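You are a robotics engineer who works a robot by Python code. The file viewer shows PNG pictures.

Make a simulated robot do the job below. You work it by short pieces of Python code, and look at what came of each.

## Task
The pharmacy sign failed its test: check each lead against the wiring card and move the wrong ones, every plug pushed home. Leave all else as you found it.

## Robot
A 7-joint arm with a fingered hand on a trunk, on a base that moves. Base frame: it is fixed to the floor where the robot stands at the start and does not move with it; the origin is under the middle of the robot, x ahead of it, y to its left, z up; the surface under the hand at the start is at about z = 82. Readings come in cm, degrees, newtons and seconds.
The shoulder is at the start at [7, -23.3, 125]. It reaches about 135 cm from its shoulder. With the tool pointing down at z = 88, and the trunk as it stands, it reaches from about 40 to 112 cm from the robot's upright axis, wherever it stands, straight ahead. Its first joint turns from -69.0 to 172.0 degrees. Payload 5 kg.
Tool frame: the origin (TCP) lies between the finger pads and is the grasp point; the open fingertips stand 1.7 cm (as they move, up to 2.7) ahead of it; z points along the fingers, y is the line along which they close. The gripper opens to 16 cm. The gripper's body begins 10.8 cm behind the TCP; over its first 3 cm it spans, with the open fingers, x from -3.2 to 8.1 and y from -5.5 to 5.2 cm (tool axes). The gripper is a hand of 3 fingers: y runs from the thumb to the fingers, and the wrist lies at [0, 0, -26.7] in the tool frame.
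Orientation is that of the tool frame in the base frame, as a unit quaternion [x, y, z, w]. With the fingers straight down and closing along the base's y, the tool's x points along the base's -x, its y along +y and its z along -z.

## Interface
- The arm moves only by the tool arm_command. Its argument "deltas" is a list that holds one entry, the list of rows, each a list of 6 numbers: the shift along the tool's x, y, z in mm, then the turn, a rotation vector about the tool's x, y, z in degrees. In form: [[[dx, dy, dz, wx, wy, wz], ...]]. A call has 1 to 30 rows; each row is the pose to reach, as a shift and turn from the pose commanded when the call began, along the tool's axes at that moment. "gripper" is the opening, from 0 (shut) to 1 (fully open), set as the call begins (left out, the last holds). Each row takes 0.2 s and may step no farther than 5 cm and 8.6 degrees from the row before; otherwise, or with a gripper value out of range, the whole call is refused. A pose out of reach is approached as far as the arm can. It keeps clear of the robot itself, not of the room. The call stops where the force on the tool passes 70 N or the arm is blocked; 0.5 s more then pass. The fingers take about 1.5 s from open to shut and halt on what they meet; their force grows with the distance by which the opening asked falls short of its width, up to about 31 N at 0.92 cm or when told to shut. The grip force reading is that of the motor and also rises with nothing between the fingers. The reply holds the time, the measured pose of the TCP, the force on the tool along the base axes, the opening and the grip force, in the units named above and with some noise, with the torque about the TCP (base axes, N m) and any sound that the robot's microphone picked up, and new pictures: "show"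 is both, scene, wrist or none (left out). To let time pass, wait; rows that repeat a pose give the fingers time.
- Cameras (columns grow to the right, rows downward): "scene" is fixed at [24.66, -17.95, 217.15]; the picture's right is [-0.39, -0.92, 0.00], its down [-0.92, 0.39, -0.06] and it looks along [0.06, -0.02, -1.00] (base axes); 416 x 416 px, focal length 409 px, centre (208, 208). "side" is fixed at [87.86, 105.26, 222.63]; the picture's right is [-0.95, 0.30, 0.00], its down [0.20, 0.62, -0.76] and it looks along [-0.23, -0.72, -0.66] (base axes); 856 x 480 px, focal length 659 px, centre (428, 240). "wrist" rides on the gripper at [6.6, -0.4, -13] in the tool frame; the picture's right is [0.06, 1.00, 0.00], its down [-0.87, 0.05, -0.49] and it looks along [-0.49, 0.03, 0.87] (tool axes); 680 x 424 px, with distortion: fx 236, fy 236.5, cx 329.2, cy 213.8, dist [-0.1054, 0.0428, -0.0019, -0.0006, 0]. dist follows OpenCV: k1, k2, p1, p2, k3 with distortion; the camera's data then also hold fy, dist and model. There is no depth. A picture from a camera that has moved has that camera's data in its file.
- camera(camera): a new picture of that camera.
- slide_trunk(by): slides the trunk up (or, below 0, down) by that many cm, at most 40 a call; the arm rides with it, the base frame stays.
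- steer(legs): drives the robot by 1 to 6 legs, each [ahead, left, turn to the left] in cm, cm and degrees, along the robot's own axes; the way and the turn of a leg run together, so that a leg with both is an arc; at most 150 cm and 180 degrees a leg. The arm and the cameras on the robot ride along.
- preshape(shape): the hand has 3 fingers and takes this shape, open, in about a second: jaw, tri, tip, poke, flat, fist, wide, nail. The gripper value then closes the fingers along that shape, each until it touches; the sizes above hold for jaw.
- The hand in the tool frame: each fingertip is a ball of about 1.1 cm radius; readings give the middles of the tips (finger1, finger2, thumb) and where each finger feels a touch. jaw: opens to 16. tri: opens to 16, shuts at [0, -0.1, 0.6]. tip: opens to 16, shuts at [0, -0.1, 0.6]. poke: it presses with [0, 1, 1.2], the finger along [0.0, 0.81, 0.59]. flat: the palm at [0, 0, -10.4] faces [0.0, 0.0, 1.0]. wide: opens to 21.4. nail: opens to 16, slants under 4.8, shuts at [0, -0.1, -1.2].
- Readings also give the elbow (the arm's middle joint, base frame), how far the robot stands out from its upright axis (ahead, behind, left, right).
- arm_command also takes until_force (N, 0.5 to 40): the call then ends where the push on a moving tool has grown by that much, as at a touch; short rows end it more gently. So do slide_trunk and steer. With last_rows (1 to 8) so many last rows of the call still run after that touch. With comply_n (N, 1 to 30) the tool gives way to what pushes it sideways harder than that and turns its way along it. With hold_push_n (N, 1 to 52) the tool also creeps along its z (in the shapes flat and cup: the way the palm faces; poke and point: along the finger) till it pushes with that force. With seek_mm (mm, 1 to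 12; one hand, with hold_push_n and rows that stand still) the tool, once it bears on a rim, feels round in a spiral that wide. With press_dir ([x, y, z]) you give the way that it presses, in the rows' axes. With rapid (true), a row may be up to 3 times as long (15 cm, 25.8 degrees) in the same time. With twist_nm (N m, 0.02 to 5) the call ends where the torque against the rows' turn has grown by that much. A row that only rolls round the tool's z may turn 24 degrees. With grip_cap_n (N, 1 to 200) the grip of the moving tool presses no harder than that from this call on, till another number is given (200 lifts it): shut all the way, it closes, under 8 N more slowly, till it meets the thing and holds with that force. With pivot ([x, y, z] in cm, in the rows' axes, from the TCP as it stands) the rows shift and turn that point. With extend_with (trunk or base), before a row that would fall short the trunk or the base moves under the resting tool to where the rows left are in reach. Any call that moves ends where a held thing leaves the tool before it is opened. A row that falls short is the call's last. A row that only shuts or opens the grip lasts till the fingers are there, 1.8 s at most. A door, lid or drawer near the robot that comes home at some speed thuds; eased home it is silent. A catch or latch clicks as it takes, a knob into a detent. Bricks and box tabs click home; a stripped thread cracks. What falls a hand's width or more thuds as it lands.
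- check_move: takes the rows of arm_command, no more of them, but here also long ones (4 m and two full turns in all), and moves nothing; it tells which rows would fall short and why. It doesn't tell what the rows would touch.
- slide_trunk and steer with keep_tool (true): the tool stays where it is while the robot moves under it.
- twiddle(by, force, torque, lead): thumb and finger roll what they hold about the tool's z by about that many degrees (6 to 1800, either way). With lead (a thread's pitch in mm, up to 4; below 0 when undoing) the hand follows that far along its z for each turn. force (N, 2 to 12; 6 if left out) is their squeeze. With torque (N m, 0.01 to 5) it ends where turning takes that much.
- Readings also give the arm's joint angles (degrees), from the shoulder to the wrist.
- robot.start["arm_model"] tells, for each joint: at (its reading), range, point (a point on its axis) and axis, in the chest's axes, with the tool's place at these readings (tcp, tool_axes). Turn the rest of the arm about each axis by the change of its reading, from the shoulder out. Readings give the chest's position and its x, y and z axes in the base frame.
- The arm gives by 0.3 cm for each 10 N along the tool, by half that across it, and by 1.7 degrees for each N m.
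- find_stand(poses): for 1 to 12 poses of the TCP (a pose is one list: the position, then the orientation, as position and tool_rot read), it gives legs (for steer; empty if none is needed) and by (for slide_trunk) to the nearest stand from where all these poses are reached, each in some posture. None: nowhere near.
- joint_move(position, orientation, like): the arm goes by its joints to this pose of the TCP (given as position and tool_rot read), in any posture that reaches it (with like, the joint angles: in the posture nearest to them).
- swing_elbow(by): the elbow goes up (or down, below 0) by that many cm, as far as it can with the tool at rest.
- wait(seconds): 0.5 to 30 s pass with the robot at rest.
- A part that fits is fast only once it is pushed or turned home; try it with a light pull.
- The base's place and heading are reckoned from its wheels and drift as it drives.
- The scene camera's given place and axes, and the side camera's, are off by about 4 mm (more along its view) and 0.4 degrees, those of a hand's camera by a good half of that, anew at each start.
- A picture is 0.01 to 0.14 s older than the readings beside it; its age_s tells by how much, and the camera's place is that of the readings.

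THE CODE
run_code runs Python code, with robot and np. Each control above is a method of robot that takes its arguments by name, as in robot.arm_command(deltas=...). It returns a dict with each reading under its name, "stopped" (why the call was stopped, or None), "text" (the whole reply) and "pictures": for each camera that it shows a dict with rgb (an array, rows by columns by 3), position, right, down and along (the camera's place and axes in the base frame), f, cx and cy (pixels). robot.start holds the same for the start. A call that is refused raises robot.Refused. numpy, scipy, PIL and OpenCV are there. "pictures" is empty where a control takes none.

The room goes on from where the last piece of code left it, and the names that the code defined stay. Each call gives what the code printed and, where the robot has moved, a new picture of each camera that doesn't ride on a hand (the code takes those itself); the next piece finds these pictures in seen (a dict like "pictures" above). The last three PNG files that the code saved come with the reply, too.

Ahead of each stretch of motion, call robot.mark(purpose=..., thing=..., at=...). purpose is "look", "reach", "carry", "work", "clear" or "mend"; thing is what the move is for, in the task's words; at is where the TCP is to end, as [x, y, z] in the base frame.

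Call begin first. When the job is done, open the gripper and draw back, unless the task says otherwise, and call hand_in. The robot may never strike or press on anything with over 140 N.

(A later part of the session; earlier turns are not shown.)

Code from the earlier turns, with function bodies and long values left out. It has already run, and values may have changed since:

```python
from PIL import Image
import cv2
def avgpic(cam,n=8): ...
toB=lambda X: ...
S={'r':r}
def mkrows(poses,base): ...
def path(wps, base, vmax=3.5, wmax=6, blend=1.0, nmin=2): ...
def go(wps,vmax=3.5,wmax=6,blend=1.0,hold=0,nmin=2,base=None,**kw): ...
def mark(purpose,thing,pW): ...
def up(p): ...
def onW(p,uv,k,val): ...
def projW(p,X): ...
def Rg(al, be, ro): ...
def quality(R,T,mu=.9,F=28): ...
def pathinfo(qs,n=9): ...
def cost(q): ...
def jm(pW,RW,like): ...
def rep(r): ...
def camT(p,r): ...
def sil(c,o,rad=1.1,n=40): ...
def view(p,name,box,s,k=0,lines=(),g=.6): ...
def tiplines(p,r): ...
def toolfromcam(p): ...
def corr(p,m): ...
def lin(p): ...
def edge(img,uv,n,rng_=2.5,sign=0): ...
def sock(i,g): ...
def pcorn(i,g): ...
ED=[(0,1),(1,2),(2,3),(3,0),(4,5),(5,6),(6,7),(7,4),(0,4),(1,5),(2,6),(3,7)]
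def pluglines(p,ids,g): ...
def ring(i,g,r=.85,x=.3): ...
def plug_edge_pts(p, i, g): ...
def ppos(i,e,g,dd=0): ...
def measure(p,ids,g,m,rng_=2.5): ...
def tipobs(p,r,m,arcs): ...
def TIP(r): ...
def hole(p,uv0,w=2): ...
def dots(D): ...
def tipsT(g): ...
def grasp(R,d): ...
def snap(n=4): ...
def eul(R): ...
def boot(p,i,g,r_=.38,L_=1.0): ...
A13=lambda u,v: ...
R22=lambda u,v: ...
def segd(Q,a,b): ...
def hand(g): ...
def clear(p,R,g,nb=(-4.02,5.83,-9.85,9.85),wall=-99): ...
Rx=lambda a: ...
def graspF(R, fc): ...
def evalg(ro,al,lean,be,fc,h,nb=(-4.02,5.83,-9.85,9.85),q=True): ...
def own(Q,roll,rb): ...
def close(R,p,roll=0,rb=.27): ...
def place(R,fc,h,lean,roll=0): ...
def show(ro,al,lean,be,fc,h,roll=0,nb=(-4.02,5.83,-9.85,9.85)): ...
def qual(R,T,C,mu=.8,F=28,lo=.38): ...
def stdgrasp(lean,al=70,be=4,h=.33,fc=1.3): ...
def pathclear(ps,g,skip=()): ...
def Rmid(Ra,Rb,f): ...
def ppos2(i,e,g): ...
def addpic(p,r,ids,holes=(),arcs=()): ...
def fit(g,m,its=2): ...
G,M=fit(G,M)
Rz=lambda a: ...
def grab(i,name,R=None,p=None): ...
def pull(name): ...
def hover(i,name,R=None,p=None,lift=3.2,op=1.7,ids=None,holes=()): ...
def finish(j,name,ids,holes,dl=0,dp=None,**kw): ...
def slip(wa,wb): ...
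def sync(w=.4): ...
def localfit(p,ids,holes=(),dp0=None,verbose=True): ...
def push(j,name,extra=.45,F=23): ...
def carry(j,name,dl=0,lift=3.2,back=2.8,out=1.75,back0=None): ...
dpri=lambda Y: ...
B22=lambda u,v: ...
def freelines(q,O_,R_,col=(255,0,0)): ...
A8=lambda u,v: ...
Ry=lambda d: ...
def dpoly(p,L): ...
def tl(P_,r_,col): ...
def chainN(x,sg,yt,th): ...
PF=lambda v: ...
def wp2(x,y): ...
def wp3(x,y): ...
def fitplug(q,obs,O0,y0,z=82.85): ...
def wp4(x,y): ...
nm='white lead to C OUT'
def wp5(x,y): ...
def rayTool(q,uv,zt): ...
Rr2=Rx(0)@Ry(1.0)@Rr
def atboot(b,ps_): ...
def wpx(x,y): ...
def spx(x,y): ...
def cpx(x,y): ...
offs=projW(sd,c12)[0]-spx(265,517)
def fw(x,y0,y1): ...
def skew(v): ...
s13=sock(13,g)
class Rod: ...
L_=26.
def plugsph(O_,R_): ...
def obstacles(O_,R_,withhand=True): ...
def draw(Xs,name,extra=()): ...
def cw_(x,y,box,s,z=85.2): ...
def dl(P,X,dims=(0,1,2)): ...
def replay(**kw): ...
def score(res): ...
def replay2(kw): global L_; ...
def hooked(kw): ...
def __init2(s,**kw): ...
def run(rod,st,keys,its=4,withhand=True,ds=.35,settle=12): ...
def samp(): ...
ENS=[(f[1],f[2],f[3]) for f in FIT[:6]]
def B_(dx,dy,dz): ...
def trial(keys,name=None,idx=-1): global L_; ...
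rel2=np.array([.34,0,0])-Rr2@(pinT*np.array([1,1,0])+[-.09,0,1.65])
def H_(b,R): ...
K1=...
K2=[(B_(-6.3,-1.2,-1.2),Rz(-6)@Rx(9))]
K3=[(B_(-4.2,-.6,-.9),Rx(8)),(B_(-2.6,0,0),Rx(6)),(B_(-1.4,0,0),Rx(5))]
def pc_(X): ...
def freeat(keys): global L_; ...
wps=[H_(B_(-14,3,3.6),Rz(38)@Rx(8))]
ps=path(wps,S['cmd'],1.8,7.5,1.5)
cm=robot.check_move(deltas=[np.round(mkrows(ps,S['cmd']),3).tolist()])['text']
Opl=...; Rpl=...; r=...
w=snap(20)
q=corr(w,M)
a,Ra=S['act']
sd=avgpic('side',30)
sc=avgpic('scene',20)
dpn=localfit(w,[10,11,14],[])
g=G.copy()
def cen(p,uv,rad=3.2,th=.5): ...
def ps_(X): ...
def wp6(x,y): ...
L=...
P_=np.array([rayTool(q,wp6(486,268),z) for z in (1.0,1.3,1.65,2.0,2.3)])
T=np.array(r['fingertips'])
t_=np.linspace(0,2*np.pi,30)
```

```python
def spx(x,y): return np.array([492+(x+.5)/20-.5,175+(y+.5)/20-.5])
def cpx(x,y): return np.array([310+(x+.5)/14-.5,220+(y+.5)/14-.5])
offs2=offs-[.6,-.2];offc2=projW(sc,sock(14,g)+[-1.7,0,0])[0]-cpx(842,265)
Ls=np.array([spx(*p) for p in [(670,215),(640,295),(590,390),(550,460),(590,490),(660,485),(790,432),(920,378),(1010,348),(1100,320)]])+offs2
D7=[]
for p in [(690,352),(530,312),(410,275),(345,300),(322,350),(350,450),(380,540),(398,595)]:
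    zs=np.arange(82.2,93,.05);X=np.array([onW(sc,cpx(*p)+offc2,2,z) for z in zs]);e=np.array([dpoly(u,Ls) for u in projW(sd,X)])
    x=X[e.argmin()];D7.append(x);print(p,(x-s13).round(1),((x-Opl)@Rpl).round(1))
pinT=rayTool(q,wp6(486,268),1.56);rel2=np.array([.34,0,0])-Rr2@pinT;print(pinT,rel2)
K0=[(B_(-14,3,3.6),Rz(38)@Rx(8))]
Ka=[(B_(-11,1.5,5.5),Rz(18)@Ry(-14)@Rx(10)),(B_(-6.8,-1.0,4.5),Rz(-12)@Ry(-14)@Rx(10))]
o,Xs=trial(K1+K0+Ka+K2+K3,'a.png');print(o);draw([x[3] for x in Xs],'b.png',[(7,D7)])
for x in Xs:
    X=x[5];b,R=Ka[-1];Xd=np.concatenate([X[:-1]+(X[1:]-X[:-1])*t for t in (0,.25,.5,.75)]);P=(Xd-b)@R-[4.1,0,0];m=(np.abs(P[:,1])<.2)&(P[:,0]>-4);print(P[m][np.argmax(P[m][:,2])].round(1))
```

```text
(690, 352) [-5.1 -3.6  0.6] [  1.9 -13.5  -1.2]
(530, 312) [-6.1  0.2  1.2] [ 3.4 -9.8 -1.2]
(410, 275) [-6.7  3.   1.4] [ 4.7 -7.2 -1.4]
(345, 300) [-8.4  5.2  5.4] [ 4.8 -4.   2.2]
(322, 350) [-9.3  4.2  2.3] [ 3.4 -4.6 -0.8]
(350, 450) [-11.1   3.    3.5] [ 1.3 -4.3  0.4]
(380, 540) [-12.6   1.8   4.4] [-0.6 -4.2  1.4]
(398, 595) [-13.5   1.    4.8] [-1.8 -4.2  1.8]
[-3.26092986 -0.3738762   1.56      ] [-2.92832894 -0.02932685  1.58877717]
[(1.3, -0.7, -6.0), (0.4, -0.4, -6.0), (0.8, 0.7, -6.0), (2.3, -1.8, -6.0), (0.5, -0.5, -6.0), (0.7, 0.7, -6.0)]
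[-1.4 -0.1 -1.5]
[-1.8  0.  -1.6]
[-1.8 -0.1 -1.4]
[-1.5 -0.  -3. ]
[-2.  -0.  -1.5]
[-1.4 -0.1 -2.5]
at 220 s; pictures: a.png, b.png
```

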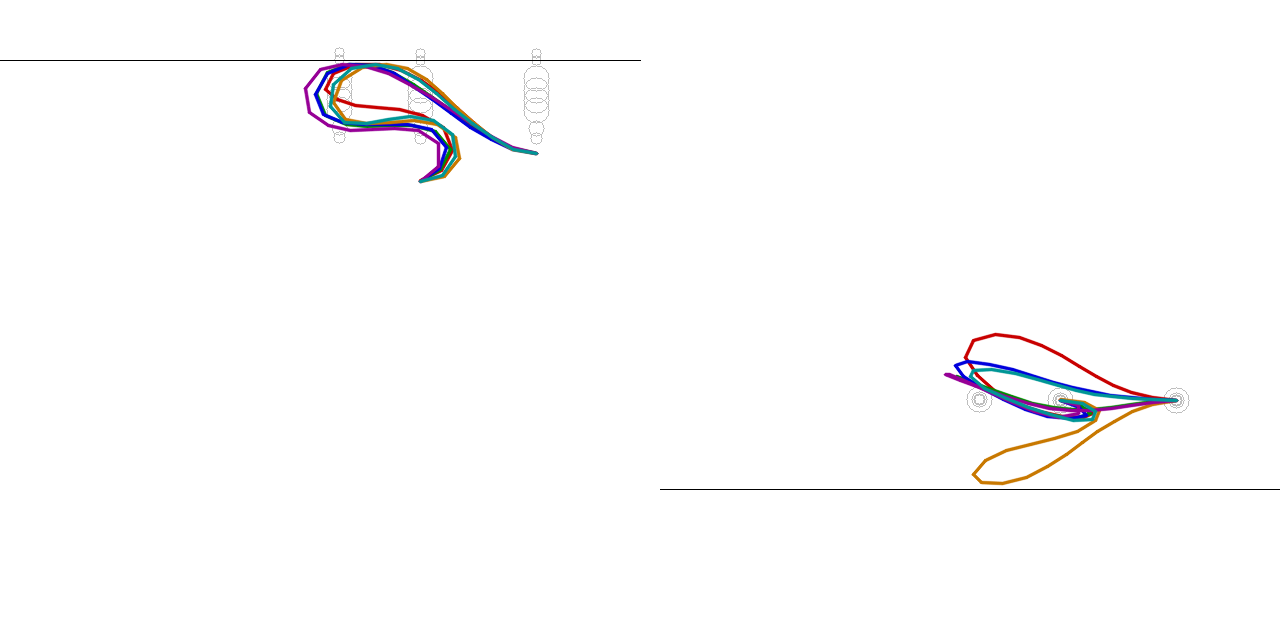

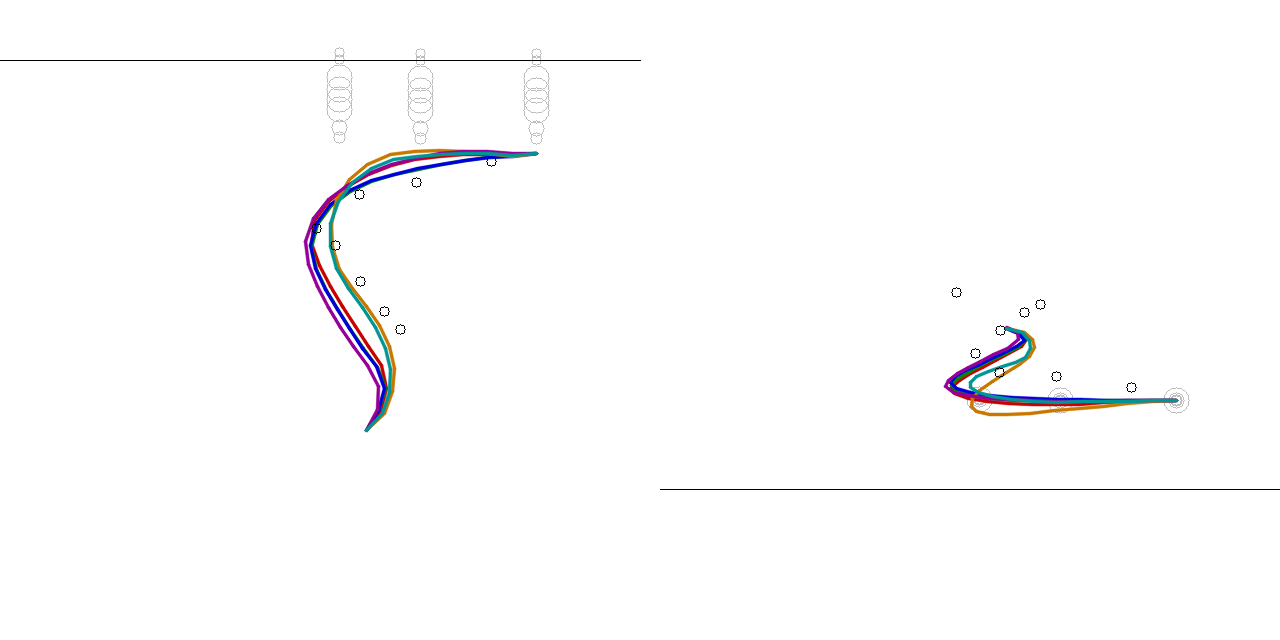

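```python
RO_=-35
def wr(keys): return [(b,R@Rx(RO_)) for b,R in keys]
_obs=obstacles
def obstacles(O_,R_,withhand=True): return _obs(O_,R_@Rx(-RO_),withhand)
ENS0=ENS;ENS=[]
for kw,rod,st in ENS0:
    L_=kw['L'];rod=rod.copy();st2,o=run(rod,st,wr(K1+K0),its=3,ds=.5,settle=6);ENS.append((kw,rod,st2,))
draw([e[1].fk()[0] for e in ENS],'b.png',[(7,D7)])
def cross(X,b,R):
    Xd=np.concatenate([X[:-1]+(X[1:]-X[:-1])*t for t in np.arange(0,1,.1)]);P=(Xd-b)@R-[4.1,0,0];m=(np.abs(P[:,1])<.15)&(P[:,0]>-3.9)
    return P[m][np.argmax(P[m][:,2])][[0,2]].round(1).tolist() if m.any() else None
V={}
up_=[(B_(-12,2,6),Rz(22)@Ry(-26)@Rx(9)),(B_(-8,-.5,5),Rz(-12)@Ry(-26)@Rx(9))]
V['a']=up_+[(B_(-8,-1.5,-2.7),Rz(-10)@Rx(8)),(B_(-4.8,-1,-2.4),Rz(-3)@Rx(8)),(B_(-3.4,-.5,-.6),Rx(7)),(B_(-1.4,0,0),Rx(5))]
V['b']=up_+[(B_(-8,-1.5,-2.4),Rz(-10)@Ry(8)@Rx(8)),(B_(-4.8,-1,-1.8),Rz(-3)@Ry(6)@Rx(8)),(B_(-3.2,-.5,-.5),Ry(2)@Rx(7)),(B_(-1.4,0,0),Rx(5))]
V['c']=up_+[(B_(-7,-2.5,-2.7),Rz(-10)@Rx(6)),(B_(-4.8,-2,-2.4),Rz(-3)@Rx(6)),(B_(-3.4,-1,-.6),Rx(6)),(B_(-1.4,0,0),Rx(5))]
for k,v in V.items():
    o,Xs=trial(wr(v),'m_'+k+'.png');print(k,o)
    for j in (1,2,3): print('   ',j,[cross(x[j],*v[j]) for x in Xs])
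    ps=path([H_(*kk) for kk in v],S['cmd'],1.6,8,1.5);print(len(ps),pathclear(ps,.2,skip=(13,)).round(1).min(0))
ims=[np.array(Image.open('m_'+k+'.png').resize((768,384))) for k in V]+[np.array(Image.open('b.png').resize((768,384)))];Image.fromarray(np.vstack([np.hstack(ims[i:i+2]) for i in (0,2)])).save('a.png')
```

```text
a [(2.1, -1.3, -6.0), (2.3, -1.3, -6.0), (2.3, -1.4, -6.0), (2.3, -1.4, -6.0), (2.1, -0.9, -6.0), (2.2, -1.5, -6.0)]
    1 [[-1.1, -1.5], [-1.8, -1.7], [-1.6, -1.6], [-1.4, -3.0], [-1.8, -1.5], [-1.1, -2.7]]
    2 [[4.3, 2.7], [4.0, 2.6], [4.0, 2.6], [4.0, 1.9], [4.6, 2.5], [4.0, 2.0]]
    3 [[2.4, 1.7], [2.2, 1.1], [2.2, 1.3], [2.9, 0.6], [3.0, 0.9], [2.8, 0.7]]
23 [1.6 2.  0.9 1.4 3.7]
b [(2.1, -1.3, -6.0), (2.3, -1.3, -6.0), (2.3, -1.4, -6.0), (2.5, -1.4, -6.0), (2.1, -0.9, -6.0), (2.3, -1.5, -6.0)]
    1 [[-1.1, -1.5], [-1.8, -1.7], [-1.6, -1.6], [-1.4, -3.0], [-1.8, -1.5], [-1.1, -2.7]]
    2 [[3.7, 3.6], [3.7, 3.3], [3.5, 3.5], [3.6, 2.7], [4.0, 3.4], [3.6, 2.8]]
    3 [[2.2, 1.7], [2.0, 1.1], [2.0, 1.2], [2.7, 0.7], [2.9, 0.9], [2.5, 0.8]]
23 [1.8 2.  0.9 1.4 3.7]
c [(2.1, -1.3, -6.0), (2.3, -1.3, -6.0), (2.3, -1.4, -6.0), (2.5, -1.4, -6.0), (2.1, -0.9, -6.0), (2.4, -1.7, -6.0)]
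    1 [[-1.1, -1.5], [-1.8, -1.7], [-1.6, -1.6], [-1.4, -3.0], [-1.8, -1.5], [-1.1, -2.7]]
    2 [[2.9, 2.7], [2.8, 2.6], [2.8, 2.5], [2.7, 2.2], [3.1, 2.5], [2.9, 2.3]]
    3 [[1.5, 2.1], [1.3, 1.6], [1.3, 1.7], [1.5, 1.3], [2.1, 1.4], [1.8, 1.3]]
23 [1.6 2.  0.9 1.4 3.7]
at 220 s; pictures: m_b.png, m_c.png, a.png
```

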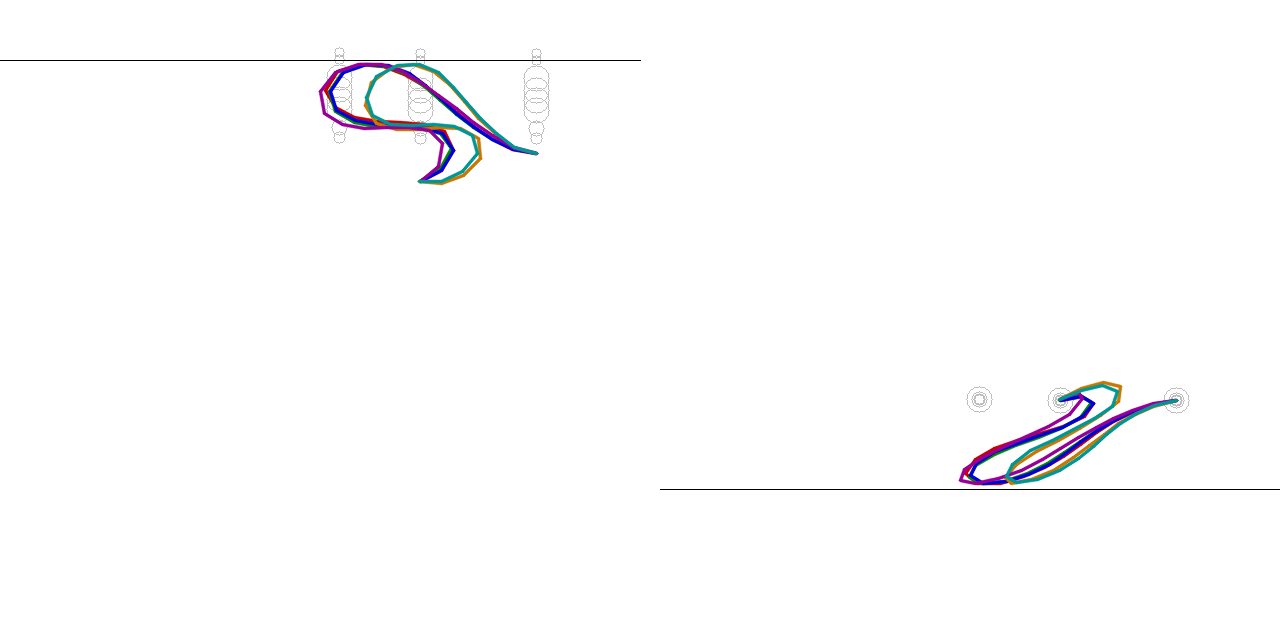

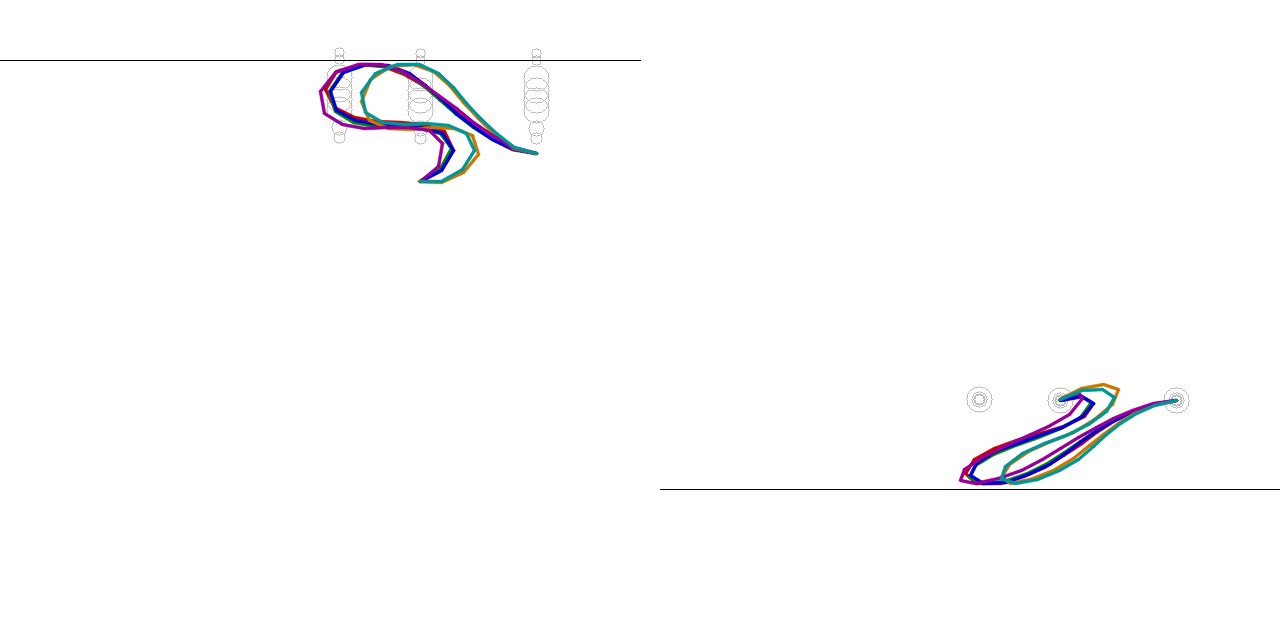

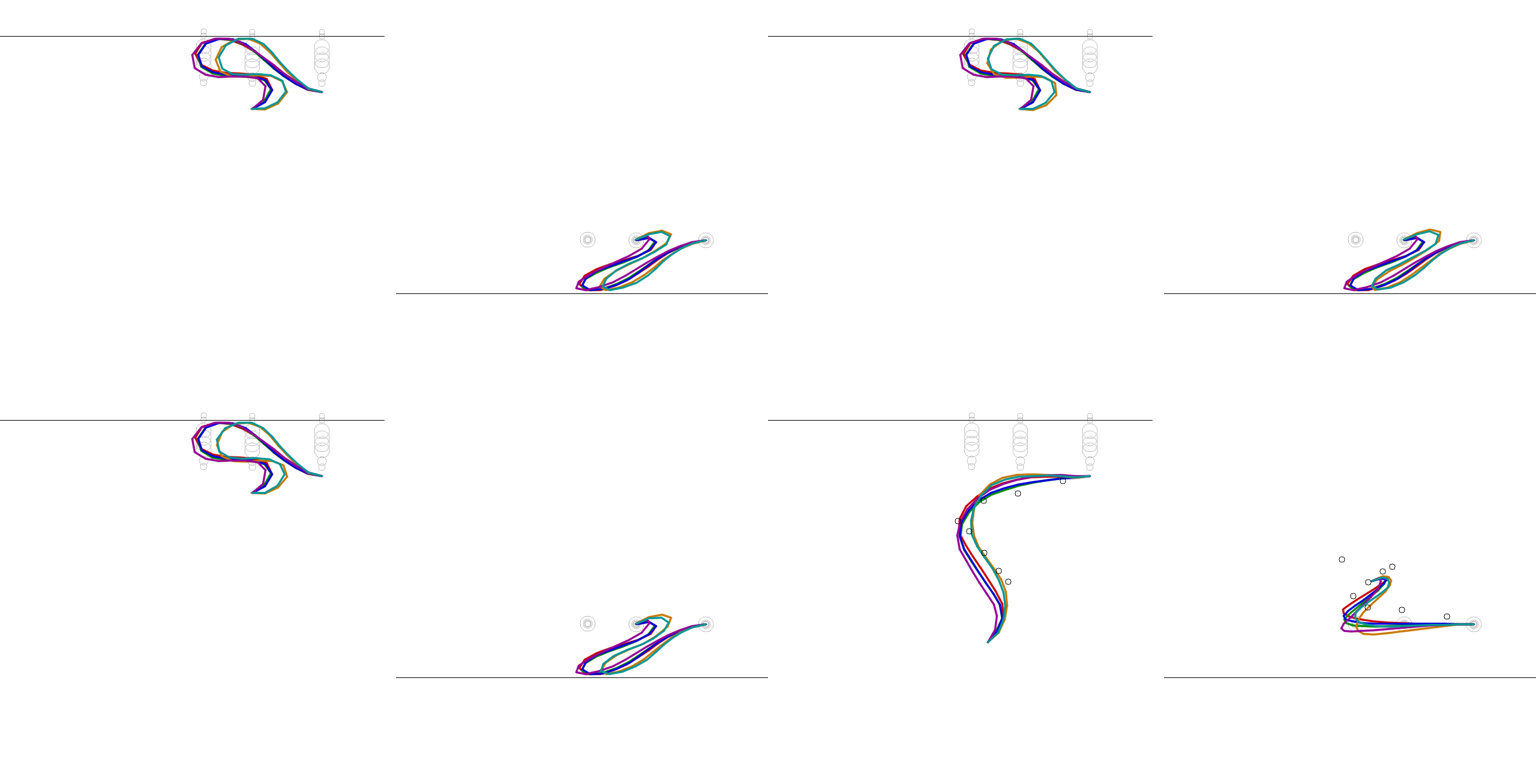

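```python
K4=[(B_(-12,2.2,6),Rz(20)@Ry(-26)@Rx(9)),(B_(-7.5,.3,5),Rz(-26)@Ry(-26)@Rx(9)),(B_(-6.5,0,-1.8),Rz(-26)@Rx(8))]
K5=[(B_(-5,0,-.6),Rz(-18)@Rx(7)),(B_(-3,0,.1),Rz(-5)@Rx(6)),(B_(-1.4,0,0),Rx(5))]
print(trial(wr(K4+K5))[0])
wps=[H_(*k) for k in K4];ps=path(wps,S['cmd'],1.9,7.8,2);print(len(ps),pathclear(ps,.2,skip=(13,)).round(1).min(0))
cm=robot.check_move(deltas=[np.round(mkrows(ps,S['cmd']),3).tolist()])['text'];print(cm)
if 'every row' in cm and pathclear(ps,.2,skip=(13,)).min()>1:
    mark('carry',nm,wps[-1][0])
    r=go(wps,1.9,7.8,2)
    w=snap(12);sync();q=corr(w,M);a,Ra=S['act'];Rpl=Ra@Rr2.T;Opl=a-Rpl@rel2
    view(w,'c.png',(120,110,520,330),3,2,g=.55)
    sc=avgpic('scene',12);view(sc,'b.png',(320,205,385,270),16,0,g=.6)
    sd=avgpic('side',12);view(sd,'a.png',(490,168,550,218),18,0,g=.6)
```

```text
[(1.2, -0.8, -6.0), (0.4, -0.4, -6.0), (0.7, 0.6, -6.0), (2.3, -1.4, -6.0), (0.6, 0.6, -6.0), (2.3, -1.4, -6.0)]
18 [2.3 6.1 3.7 2.9 4.3]
every row is in reach
fingertips at the last pose, as now bent (base frame): [[1.3, -53.4, 85.8], [2.5, -56.2, 85.8], [0.3, -55.3, 85.9]]
t 224.4 stop None p [ -7.99 -64.09  86.17] al/be/ro [  82.2   55.3 -105.6] F [-0.6  0.4  0. ] M [-0.01  0.01 -0.01] open 0.15 grip 14.5 elb [-50. -58. 138.] q [74, 39, -96, 59, -66, 4, 10] tips [[1.52, 0.72, 0.39], [-1.48, 1.02, 0.48], [0.0, -0.68, 0.19]]
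   > touch: [[0.83, 0.41, 1.32], [-1.08, 0.57, 1.51], [-0.21, -0.3, 1.17]]
   act-cmd [-0.1  -0.21 -0.03] [ 0.1 -0.3 -0.2]
at 224 s; pictures: scene, side, c.png, b.png, a.png
```

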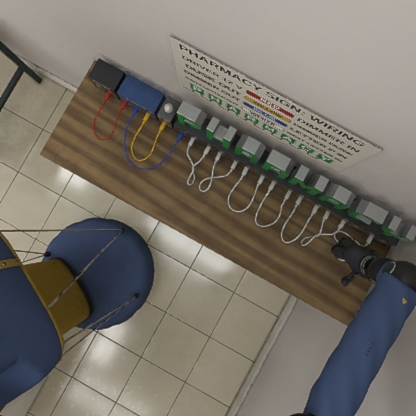

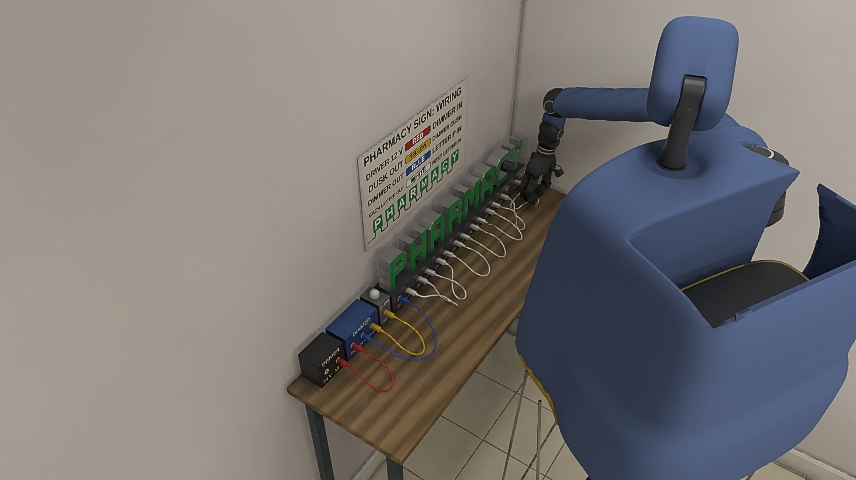

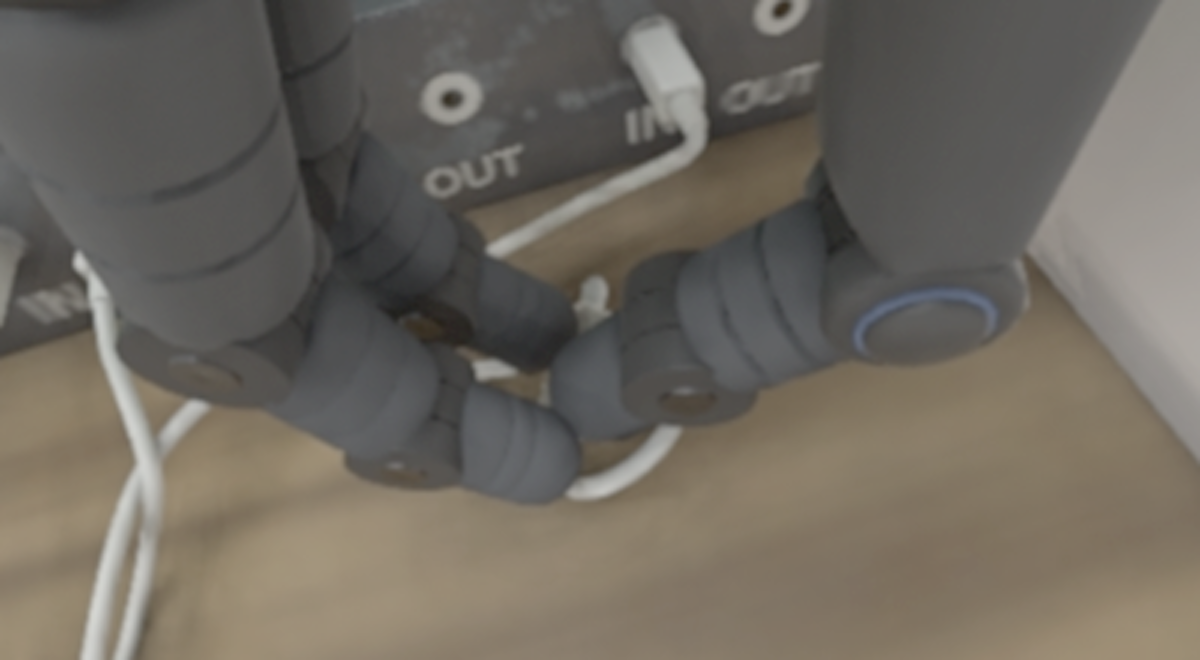

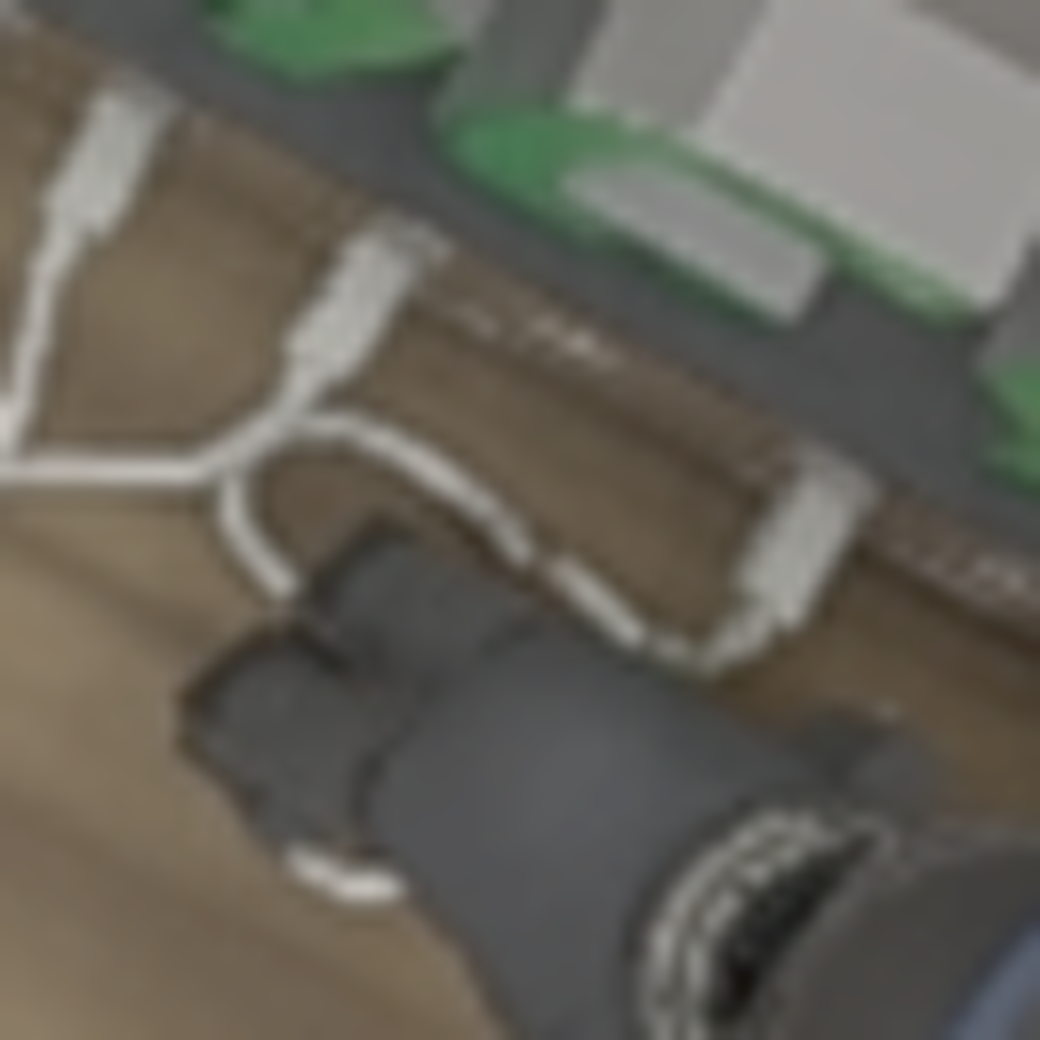

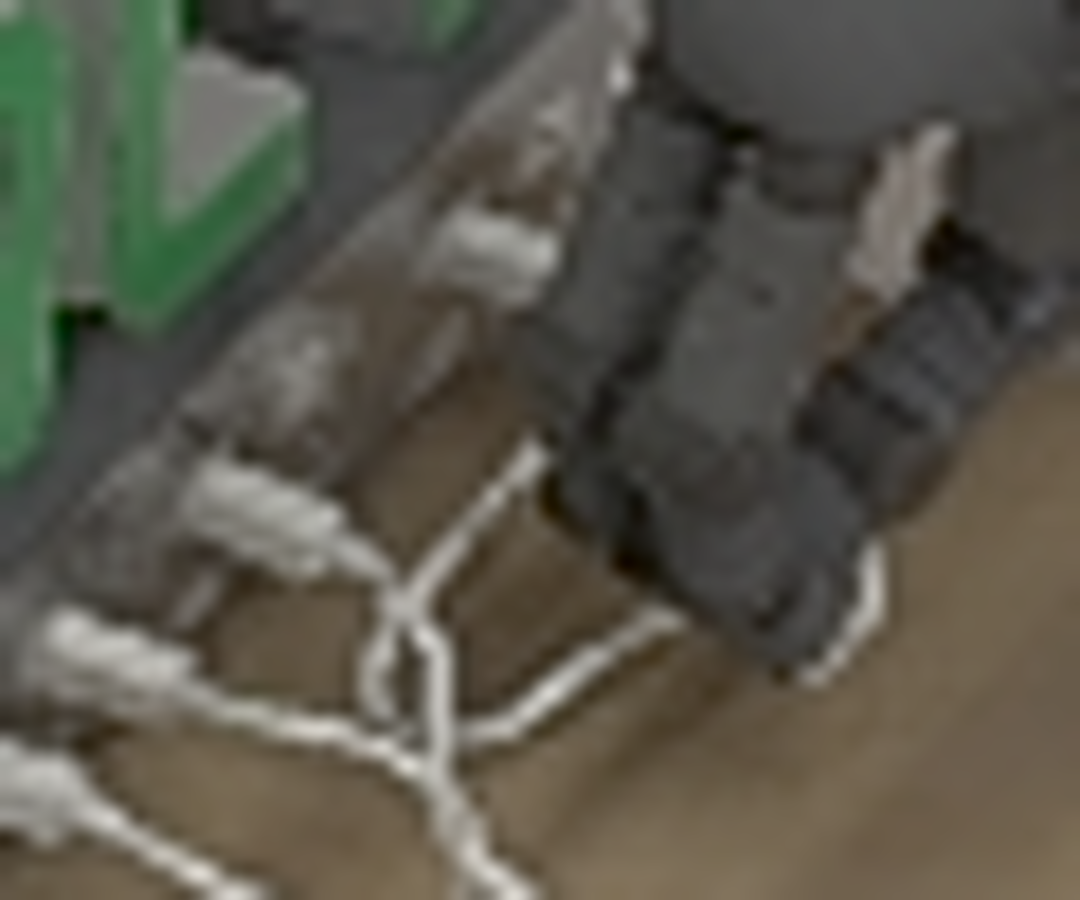

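```python
view(w,'a.png',(290,160,370,260),10,2,freelines(q,Opl,Rpl@Rx(-35)),g=.55)
S['dp']=localfit(w,[14],[13,15])
Q=Rz(-1)@Ry(-1.5)@Rx(3);Rt=Q@Rr2
pinrel=Q@(rel2-[.34,0,0])+[.34,0,0]
tg=sock(13,G)+np.array([-.13,.04,.1])+pinrel
wps=[H_(B_(-5.8,0,-.2),Rz(-21)@Rx(7)),(tg+[-3.2,0,.1],Rz(-5)@Rt),(tg+[-1.4,0,0],Rt)]
ps=path(wps,S['cmd'],1.0,5,1.2);print(len(ps),pathclear(ps,.2,skip=(13,)).round(1).min(0))
mark('carry',nm,wps[-1][0])
r=go(wps,1.0,5,1.2)
w=snap(14);sync();q=corr(w,M);a,Ra=S['act'];Rpl=Ra@Rr2.T;Opl=a-Rpl@rel2
S['dp']=localfit(w,[9,10],[13]);g=G.copy();g[:3]+=S['dp']
view(w,'b.png',(290,160,370,260),10,2,freelines(q,Opl,Rpl@Rx(-35))+[(projW(q,ring(13,g)),(0,255,0))],g=.55)
view(w,'c.png',(290,160,370,260),10,2,g=.55)
```

```text
dp [-0.09 -0.04  0.14] prior [-0.13  0.    0.1 ] n 10 cost 4.0
9 [2.7 2.1 0.8 1.2 5.9]
t 226.6 stop None p [ -2.52 -63.49  87.97] al/be/ro [  87.2   72.2 -113.9] F [0.2 0.5 0. ] M [-0.03  0.01  0.05] open 0.15 grip 15.1 elb [-42. -54. 140.] q [78, 30, -104, 51, -68, 7, -13] tips [[1.52, 0.72, 0.39], [-1.48, 1.02, 0.48], [0.0, -0.68, 0.19]]
   > touch: [[0.9, 0.41, 1.39], [-1.14, 0.56, 1.49], [-0.4, -0.34, 1.24]]
   act-cmd [-0.12 -0.1  -0.04] [ 0.1  0.1 -0. ]
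dp [-0.22  0.02  0.04] prior [-0.13  0.    0.1 ] n 16 cost 5.2
at 227 s; pictures: scene, side, a.png, b.png, c.png
```

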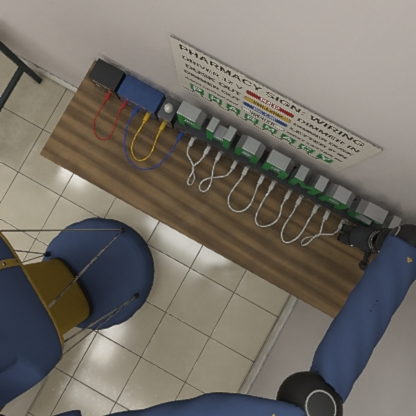

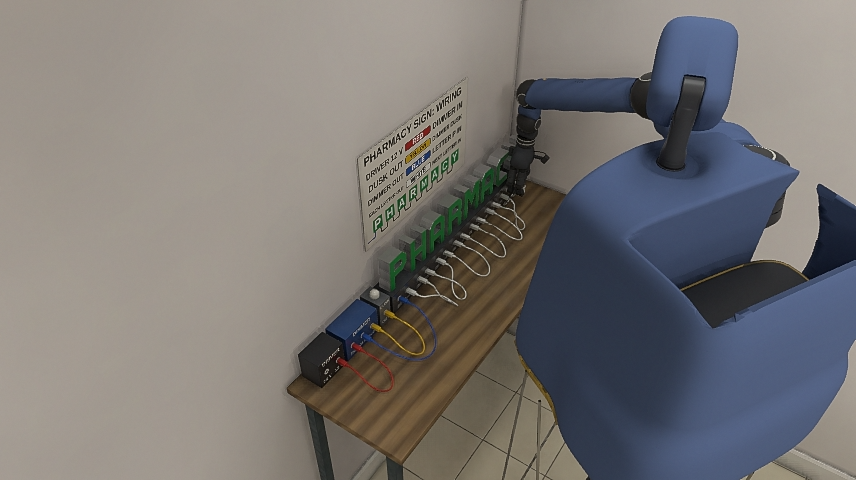

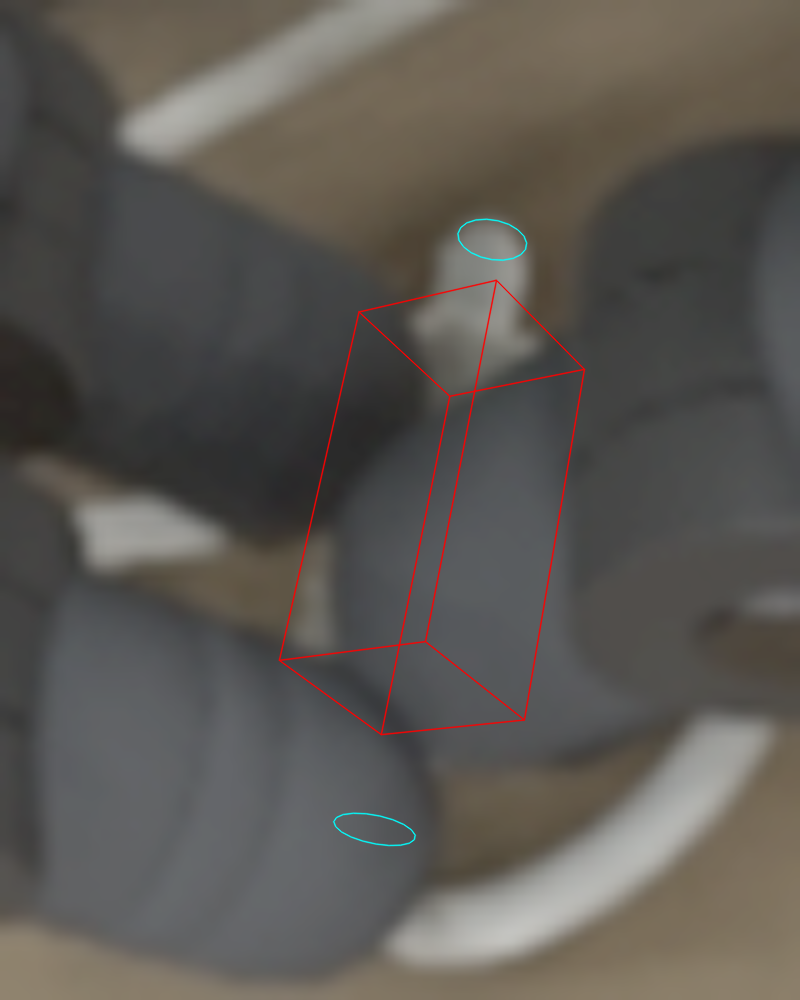

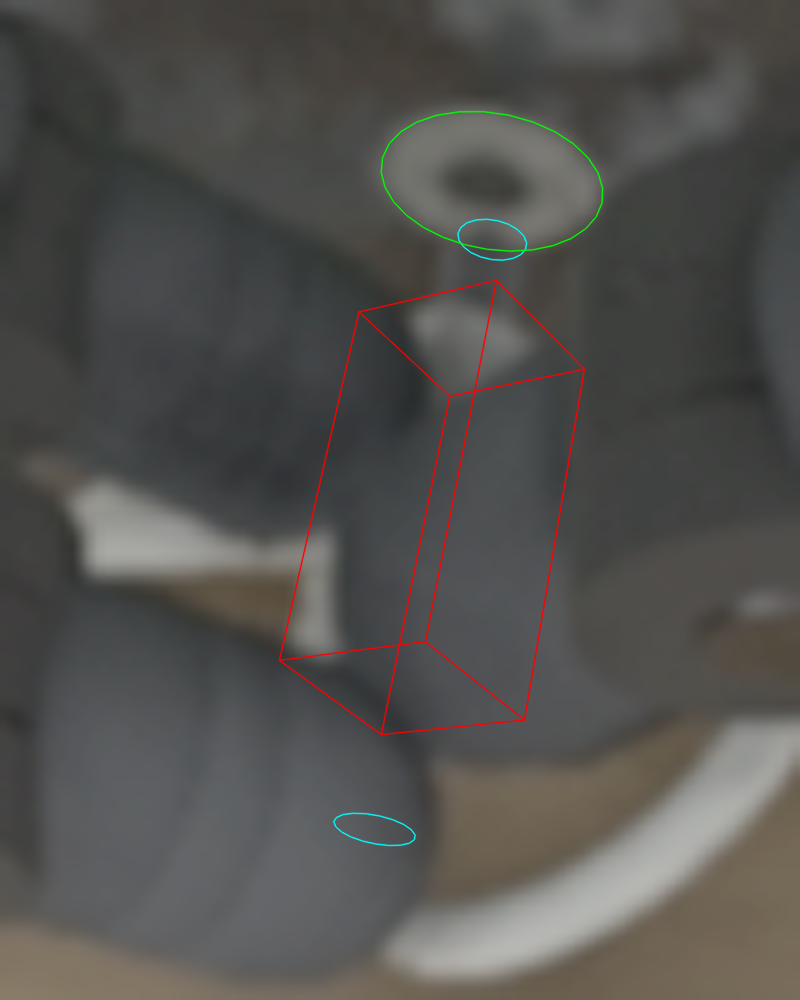

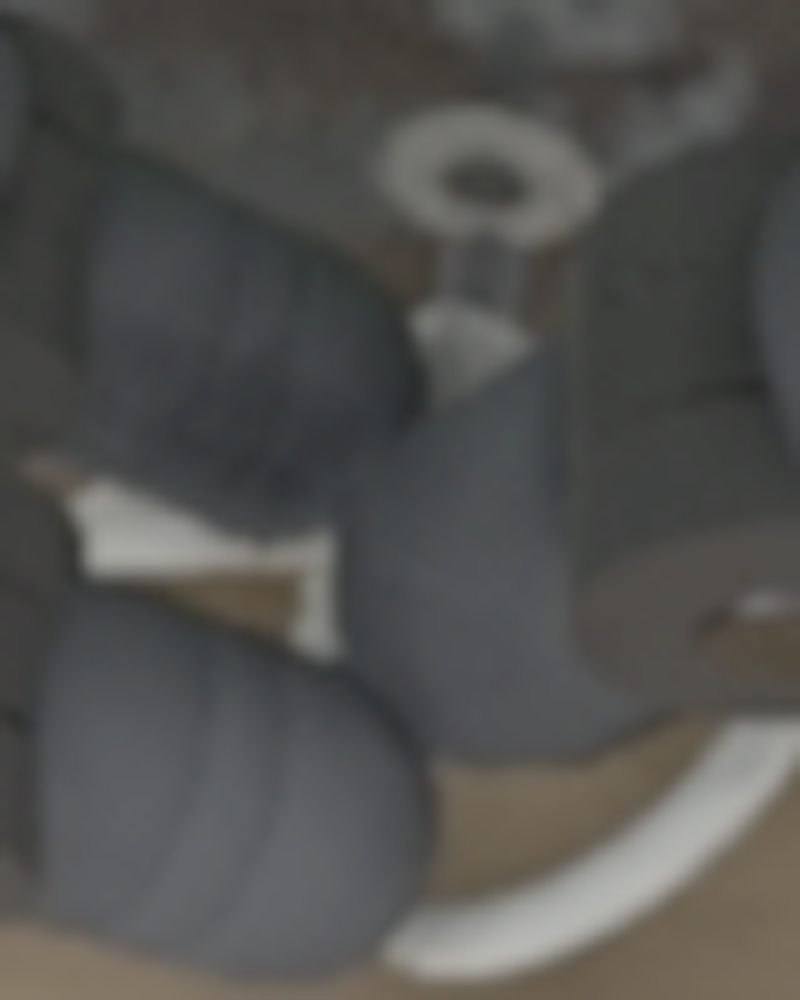

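```python
pinT=rayTool(q,wp6(484,260),1.49);s13n=sock(13,g)
pw=a+Ra@pinT;print('pin ball rel socket',(pw-s13n).round(2))
c,Rc=S['cmd'];d=(s13n-pw)*[0,1,1];print('corr',d.round(2),'to seat',(s13n[0]+.34-pw[0]).round(2))
need=s13n[0]+.34-pw[0]
wps=[(c+d+[.2,0,0],Rc),(c+d+[need+.05,0,0],Rc)]
mark('work',nm,wps[-1][0])
a0=a.copy();wB=w
r=go(wps,.2,3,.1,until_force=4)
w=snap(10);q=corr(w,M);a,Ra=S['act'];print('moved',(a-a0).round(2))
view(w,'c.png',(290,160,370,260),10,2,[(projW(q,ring(13,g)),(0,255,0))],g=.55)
```

```text
pin ball rel socket [-1.07 -0.06  0.08]
corr [ 0.    0.06 -0.08] to seat 1.41
t 228.8 stop stopped in row 9: the force on the tool changed by as much as was asked; the commanded pose now lies on the row's line, as far along as the tool got p [ -1.43 -63.38  87.96] al/be/ro [  87.1   67.5 -118.6] F [-0.2  1.   0.2] M [ 0.01 -0.01  0.01] open 0.04 grip 14.8 elb [-41. -53. 140.] q [78, 29, -104, 48, -68, 7, -14] tips [[1.5, 0.49, 0.37], [-1.5, 0.92, 0.51], [0.0, -0.68, 0.19]]
   > touch: [-, [-1.3, 0.37, 1.16], [-0.37, -0.51, 1.29]]
   > stopped in row 9: the force on the tool changed by as much as was asked; the commanded pose now lies on the row's line, as far along as the tool got
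moved [ 1.07  0.29 -0.18]
at 229 s; pictures: scene, side, c.png
```

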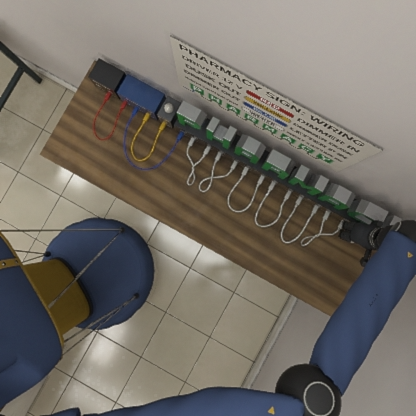

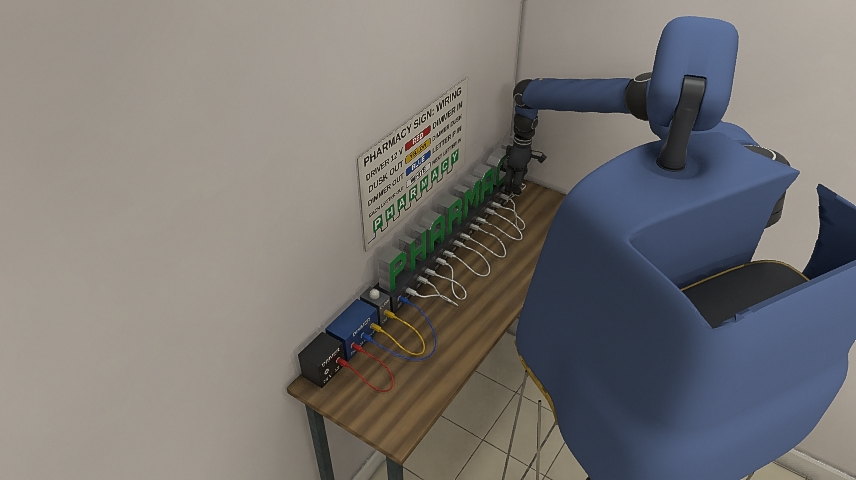

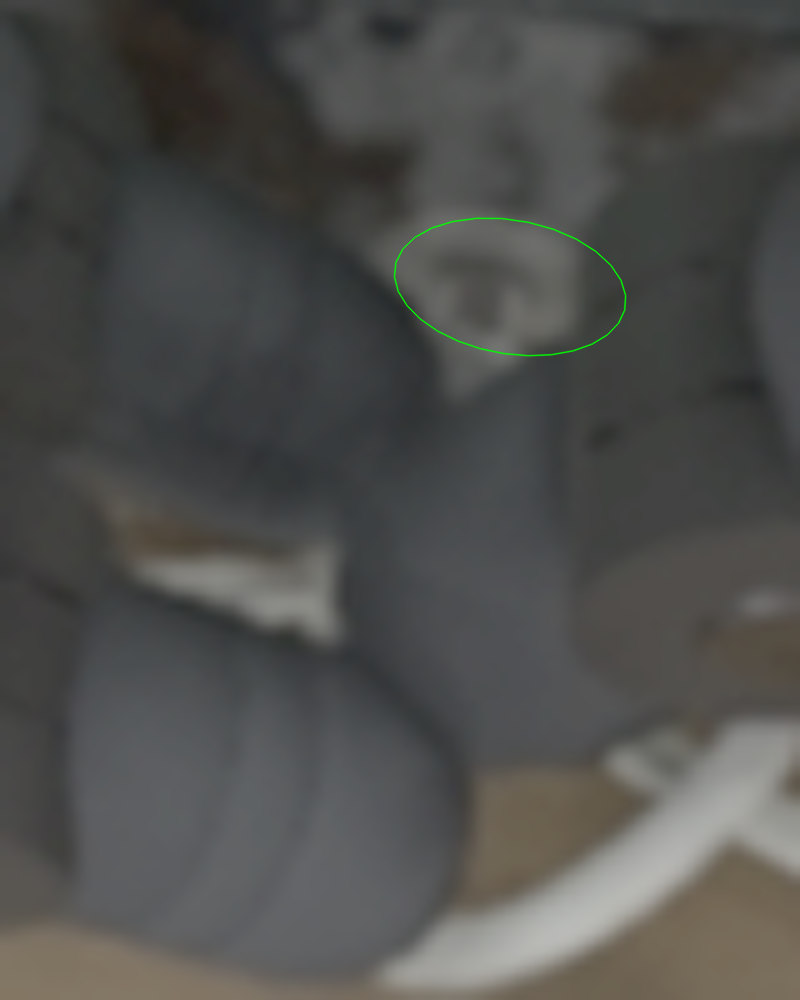

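```python
w=snap(40);q=corr(w,M);a,Ra=S['act']
def enh(p,name,box,s):
    x0,y0,x1,y1=box;g_=p['rgb'].astype(np.float32).mean(2)[y0:y1,x0:x1];g_=cv2.resize(g_,None,fx=s,fy=s,interpolation=cv2.INTER_LANCZOS4)
    lo,hi=np.percentile(g_,1),g_.max();return np.rot90((np.clip((g_-lo)/(hi-lo),0,1)**.8*255).astype(np.uint8),2)
Image.fromarray(np.hstack([enh(wB,'',(304,212,340,256),20),enh(w,'',(304,212,340,256),20)])).save('a.png')
view(w,'b.png',(220,130,460,290),5,2,g=.55)
sd=avgpic('side',20);view(sd,'c.png',(494,175,534,210),26,0,g=.6)
print(a-a0,r['text'])
```

```text
[ 1.06983457  0.28724645 -0.17581899] time: 228.8
position: [5.59, -59.71, 87.96]
tool_rot: [0.386, 0.922, 0.016, 0.02]
contact_force: [0.7, 0.8, 0.2]
moment: [0.0, -0.01, 0.01]
opening: 0.04
grip_force: 14.8
shape: jaw
fingertips: [[1.5, 0.49, 0.37], [-1.5, 0.92, 0.51], [0.0, -0.68, 0.19]]
touch: [-, [-1.3, 0.37, 1.16], [-0.37, -0.51, 1.29]]
joint angles: [78.1, 28.8, -103.6, 48.5, -67.7, 7.2, -13.6]
elbow: [-10.91, -22.43, 139.75]
joints allow a turn about the tool's z of: [200.0, -180.0]
trunk travel left (down, up): [-90.3, 3.7]
robot x, y, heading: [26.47, 41.03, -80.7]
stands out: [102.1, 28.0, 28.0, 56.4]
chest position: [26.27, 40.24, 151.31]
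chest axes: [[0.1585, -0.9873, -0.0055], [0.9874, 0.1585, 0.0041], [-0.0031, -0.0061, 1.0]]
stopped in row 9: the force on the tool changed by as much as was asked; the commanded pose now lies on the row's line, as far along as the tool got
at 229 s; pictures: a.png, b.png, c.png
```

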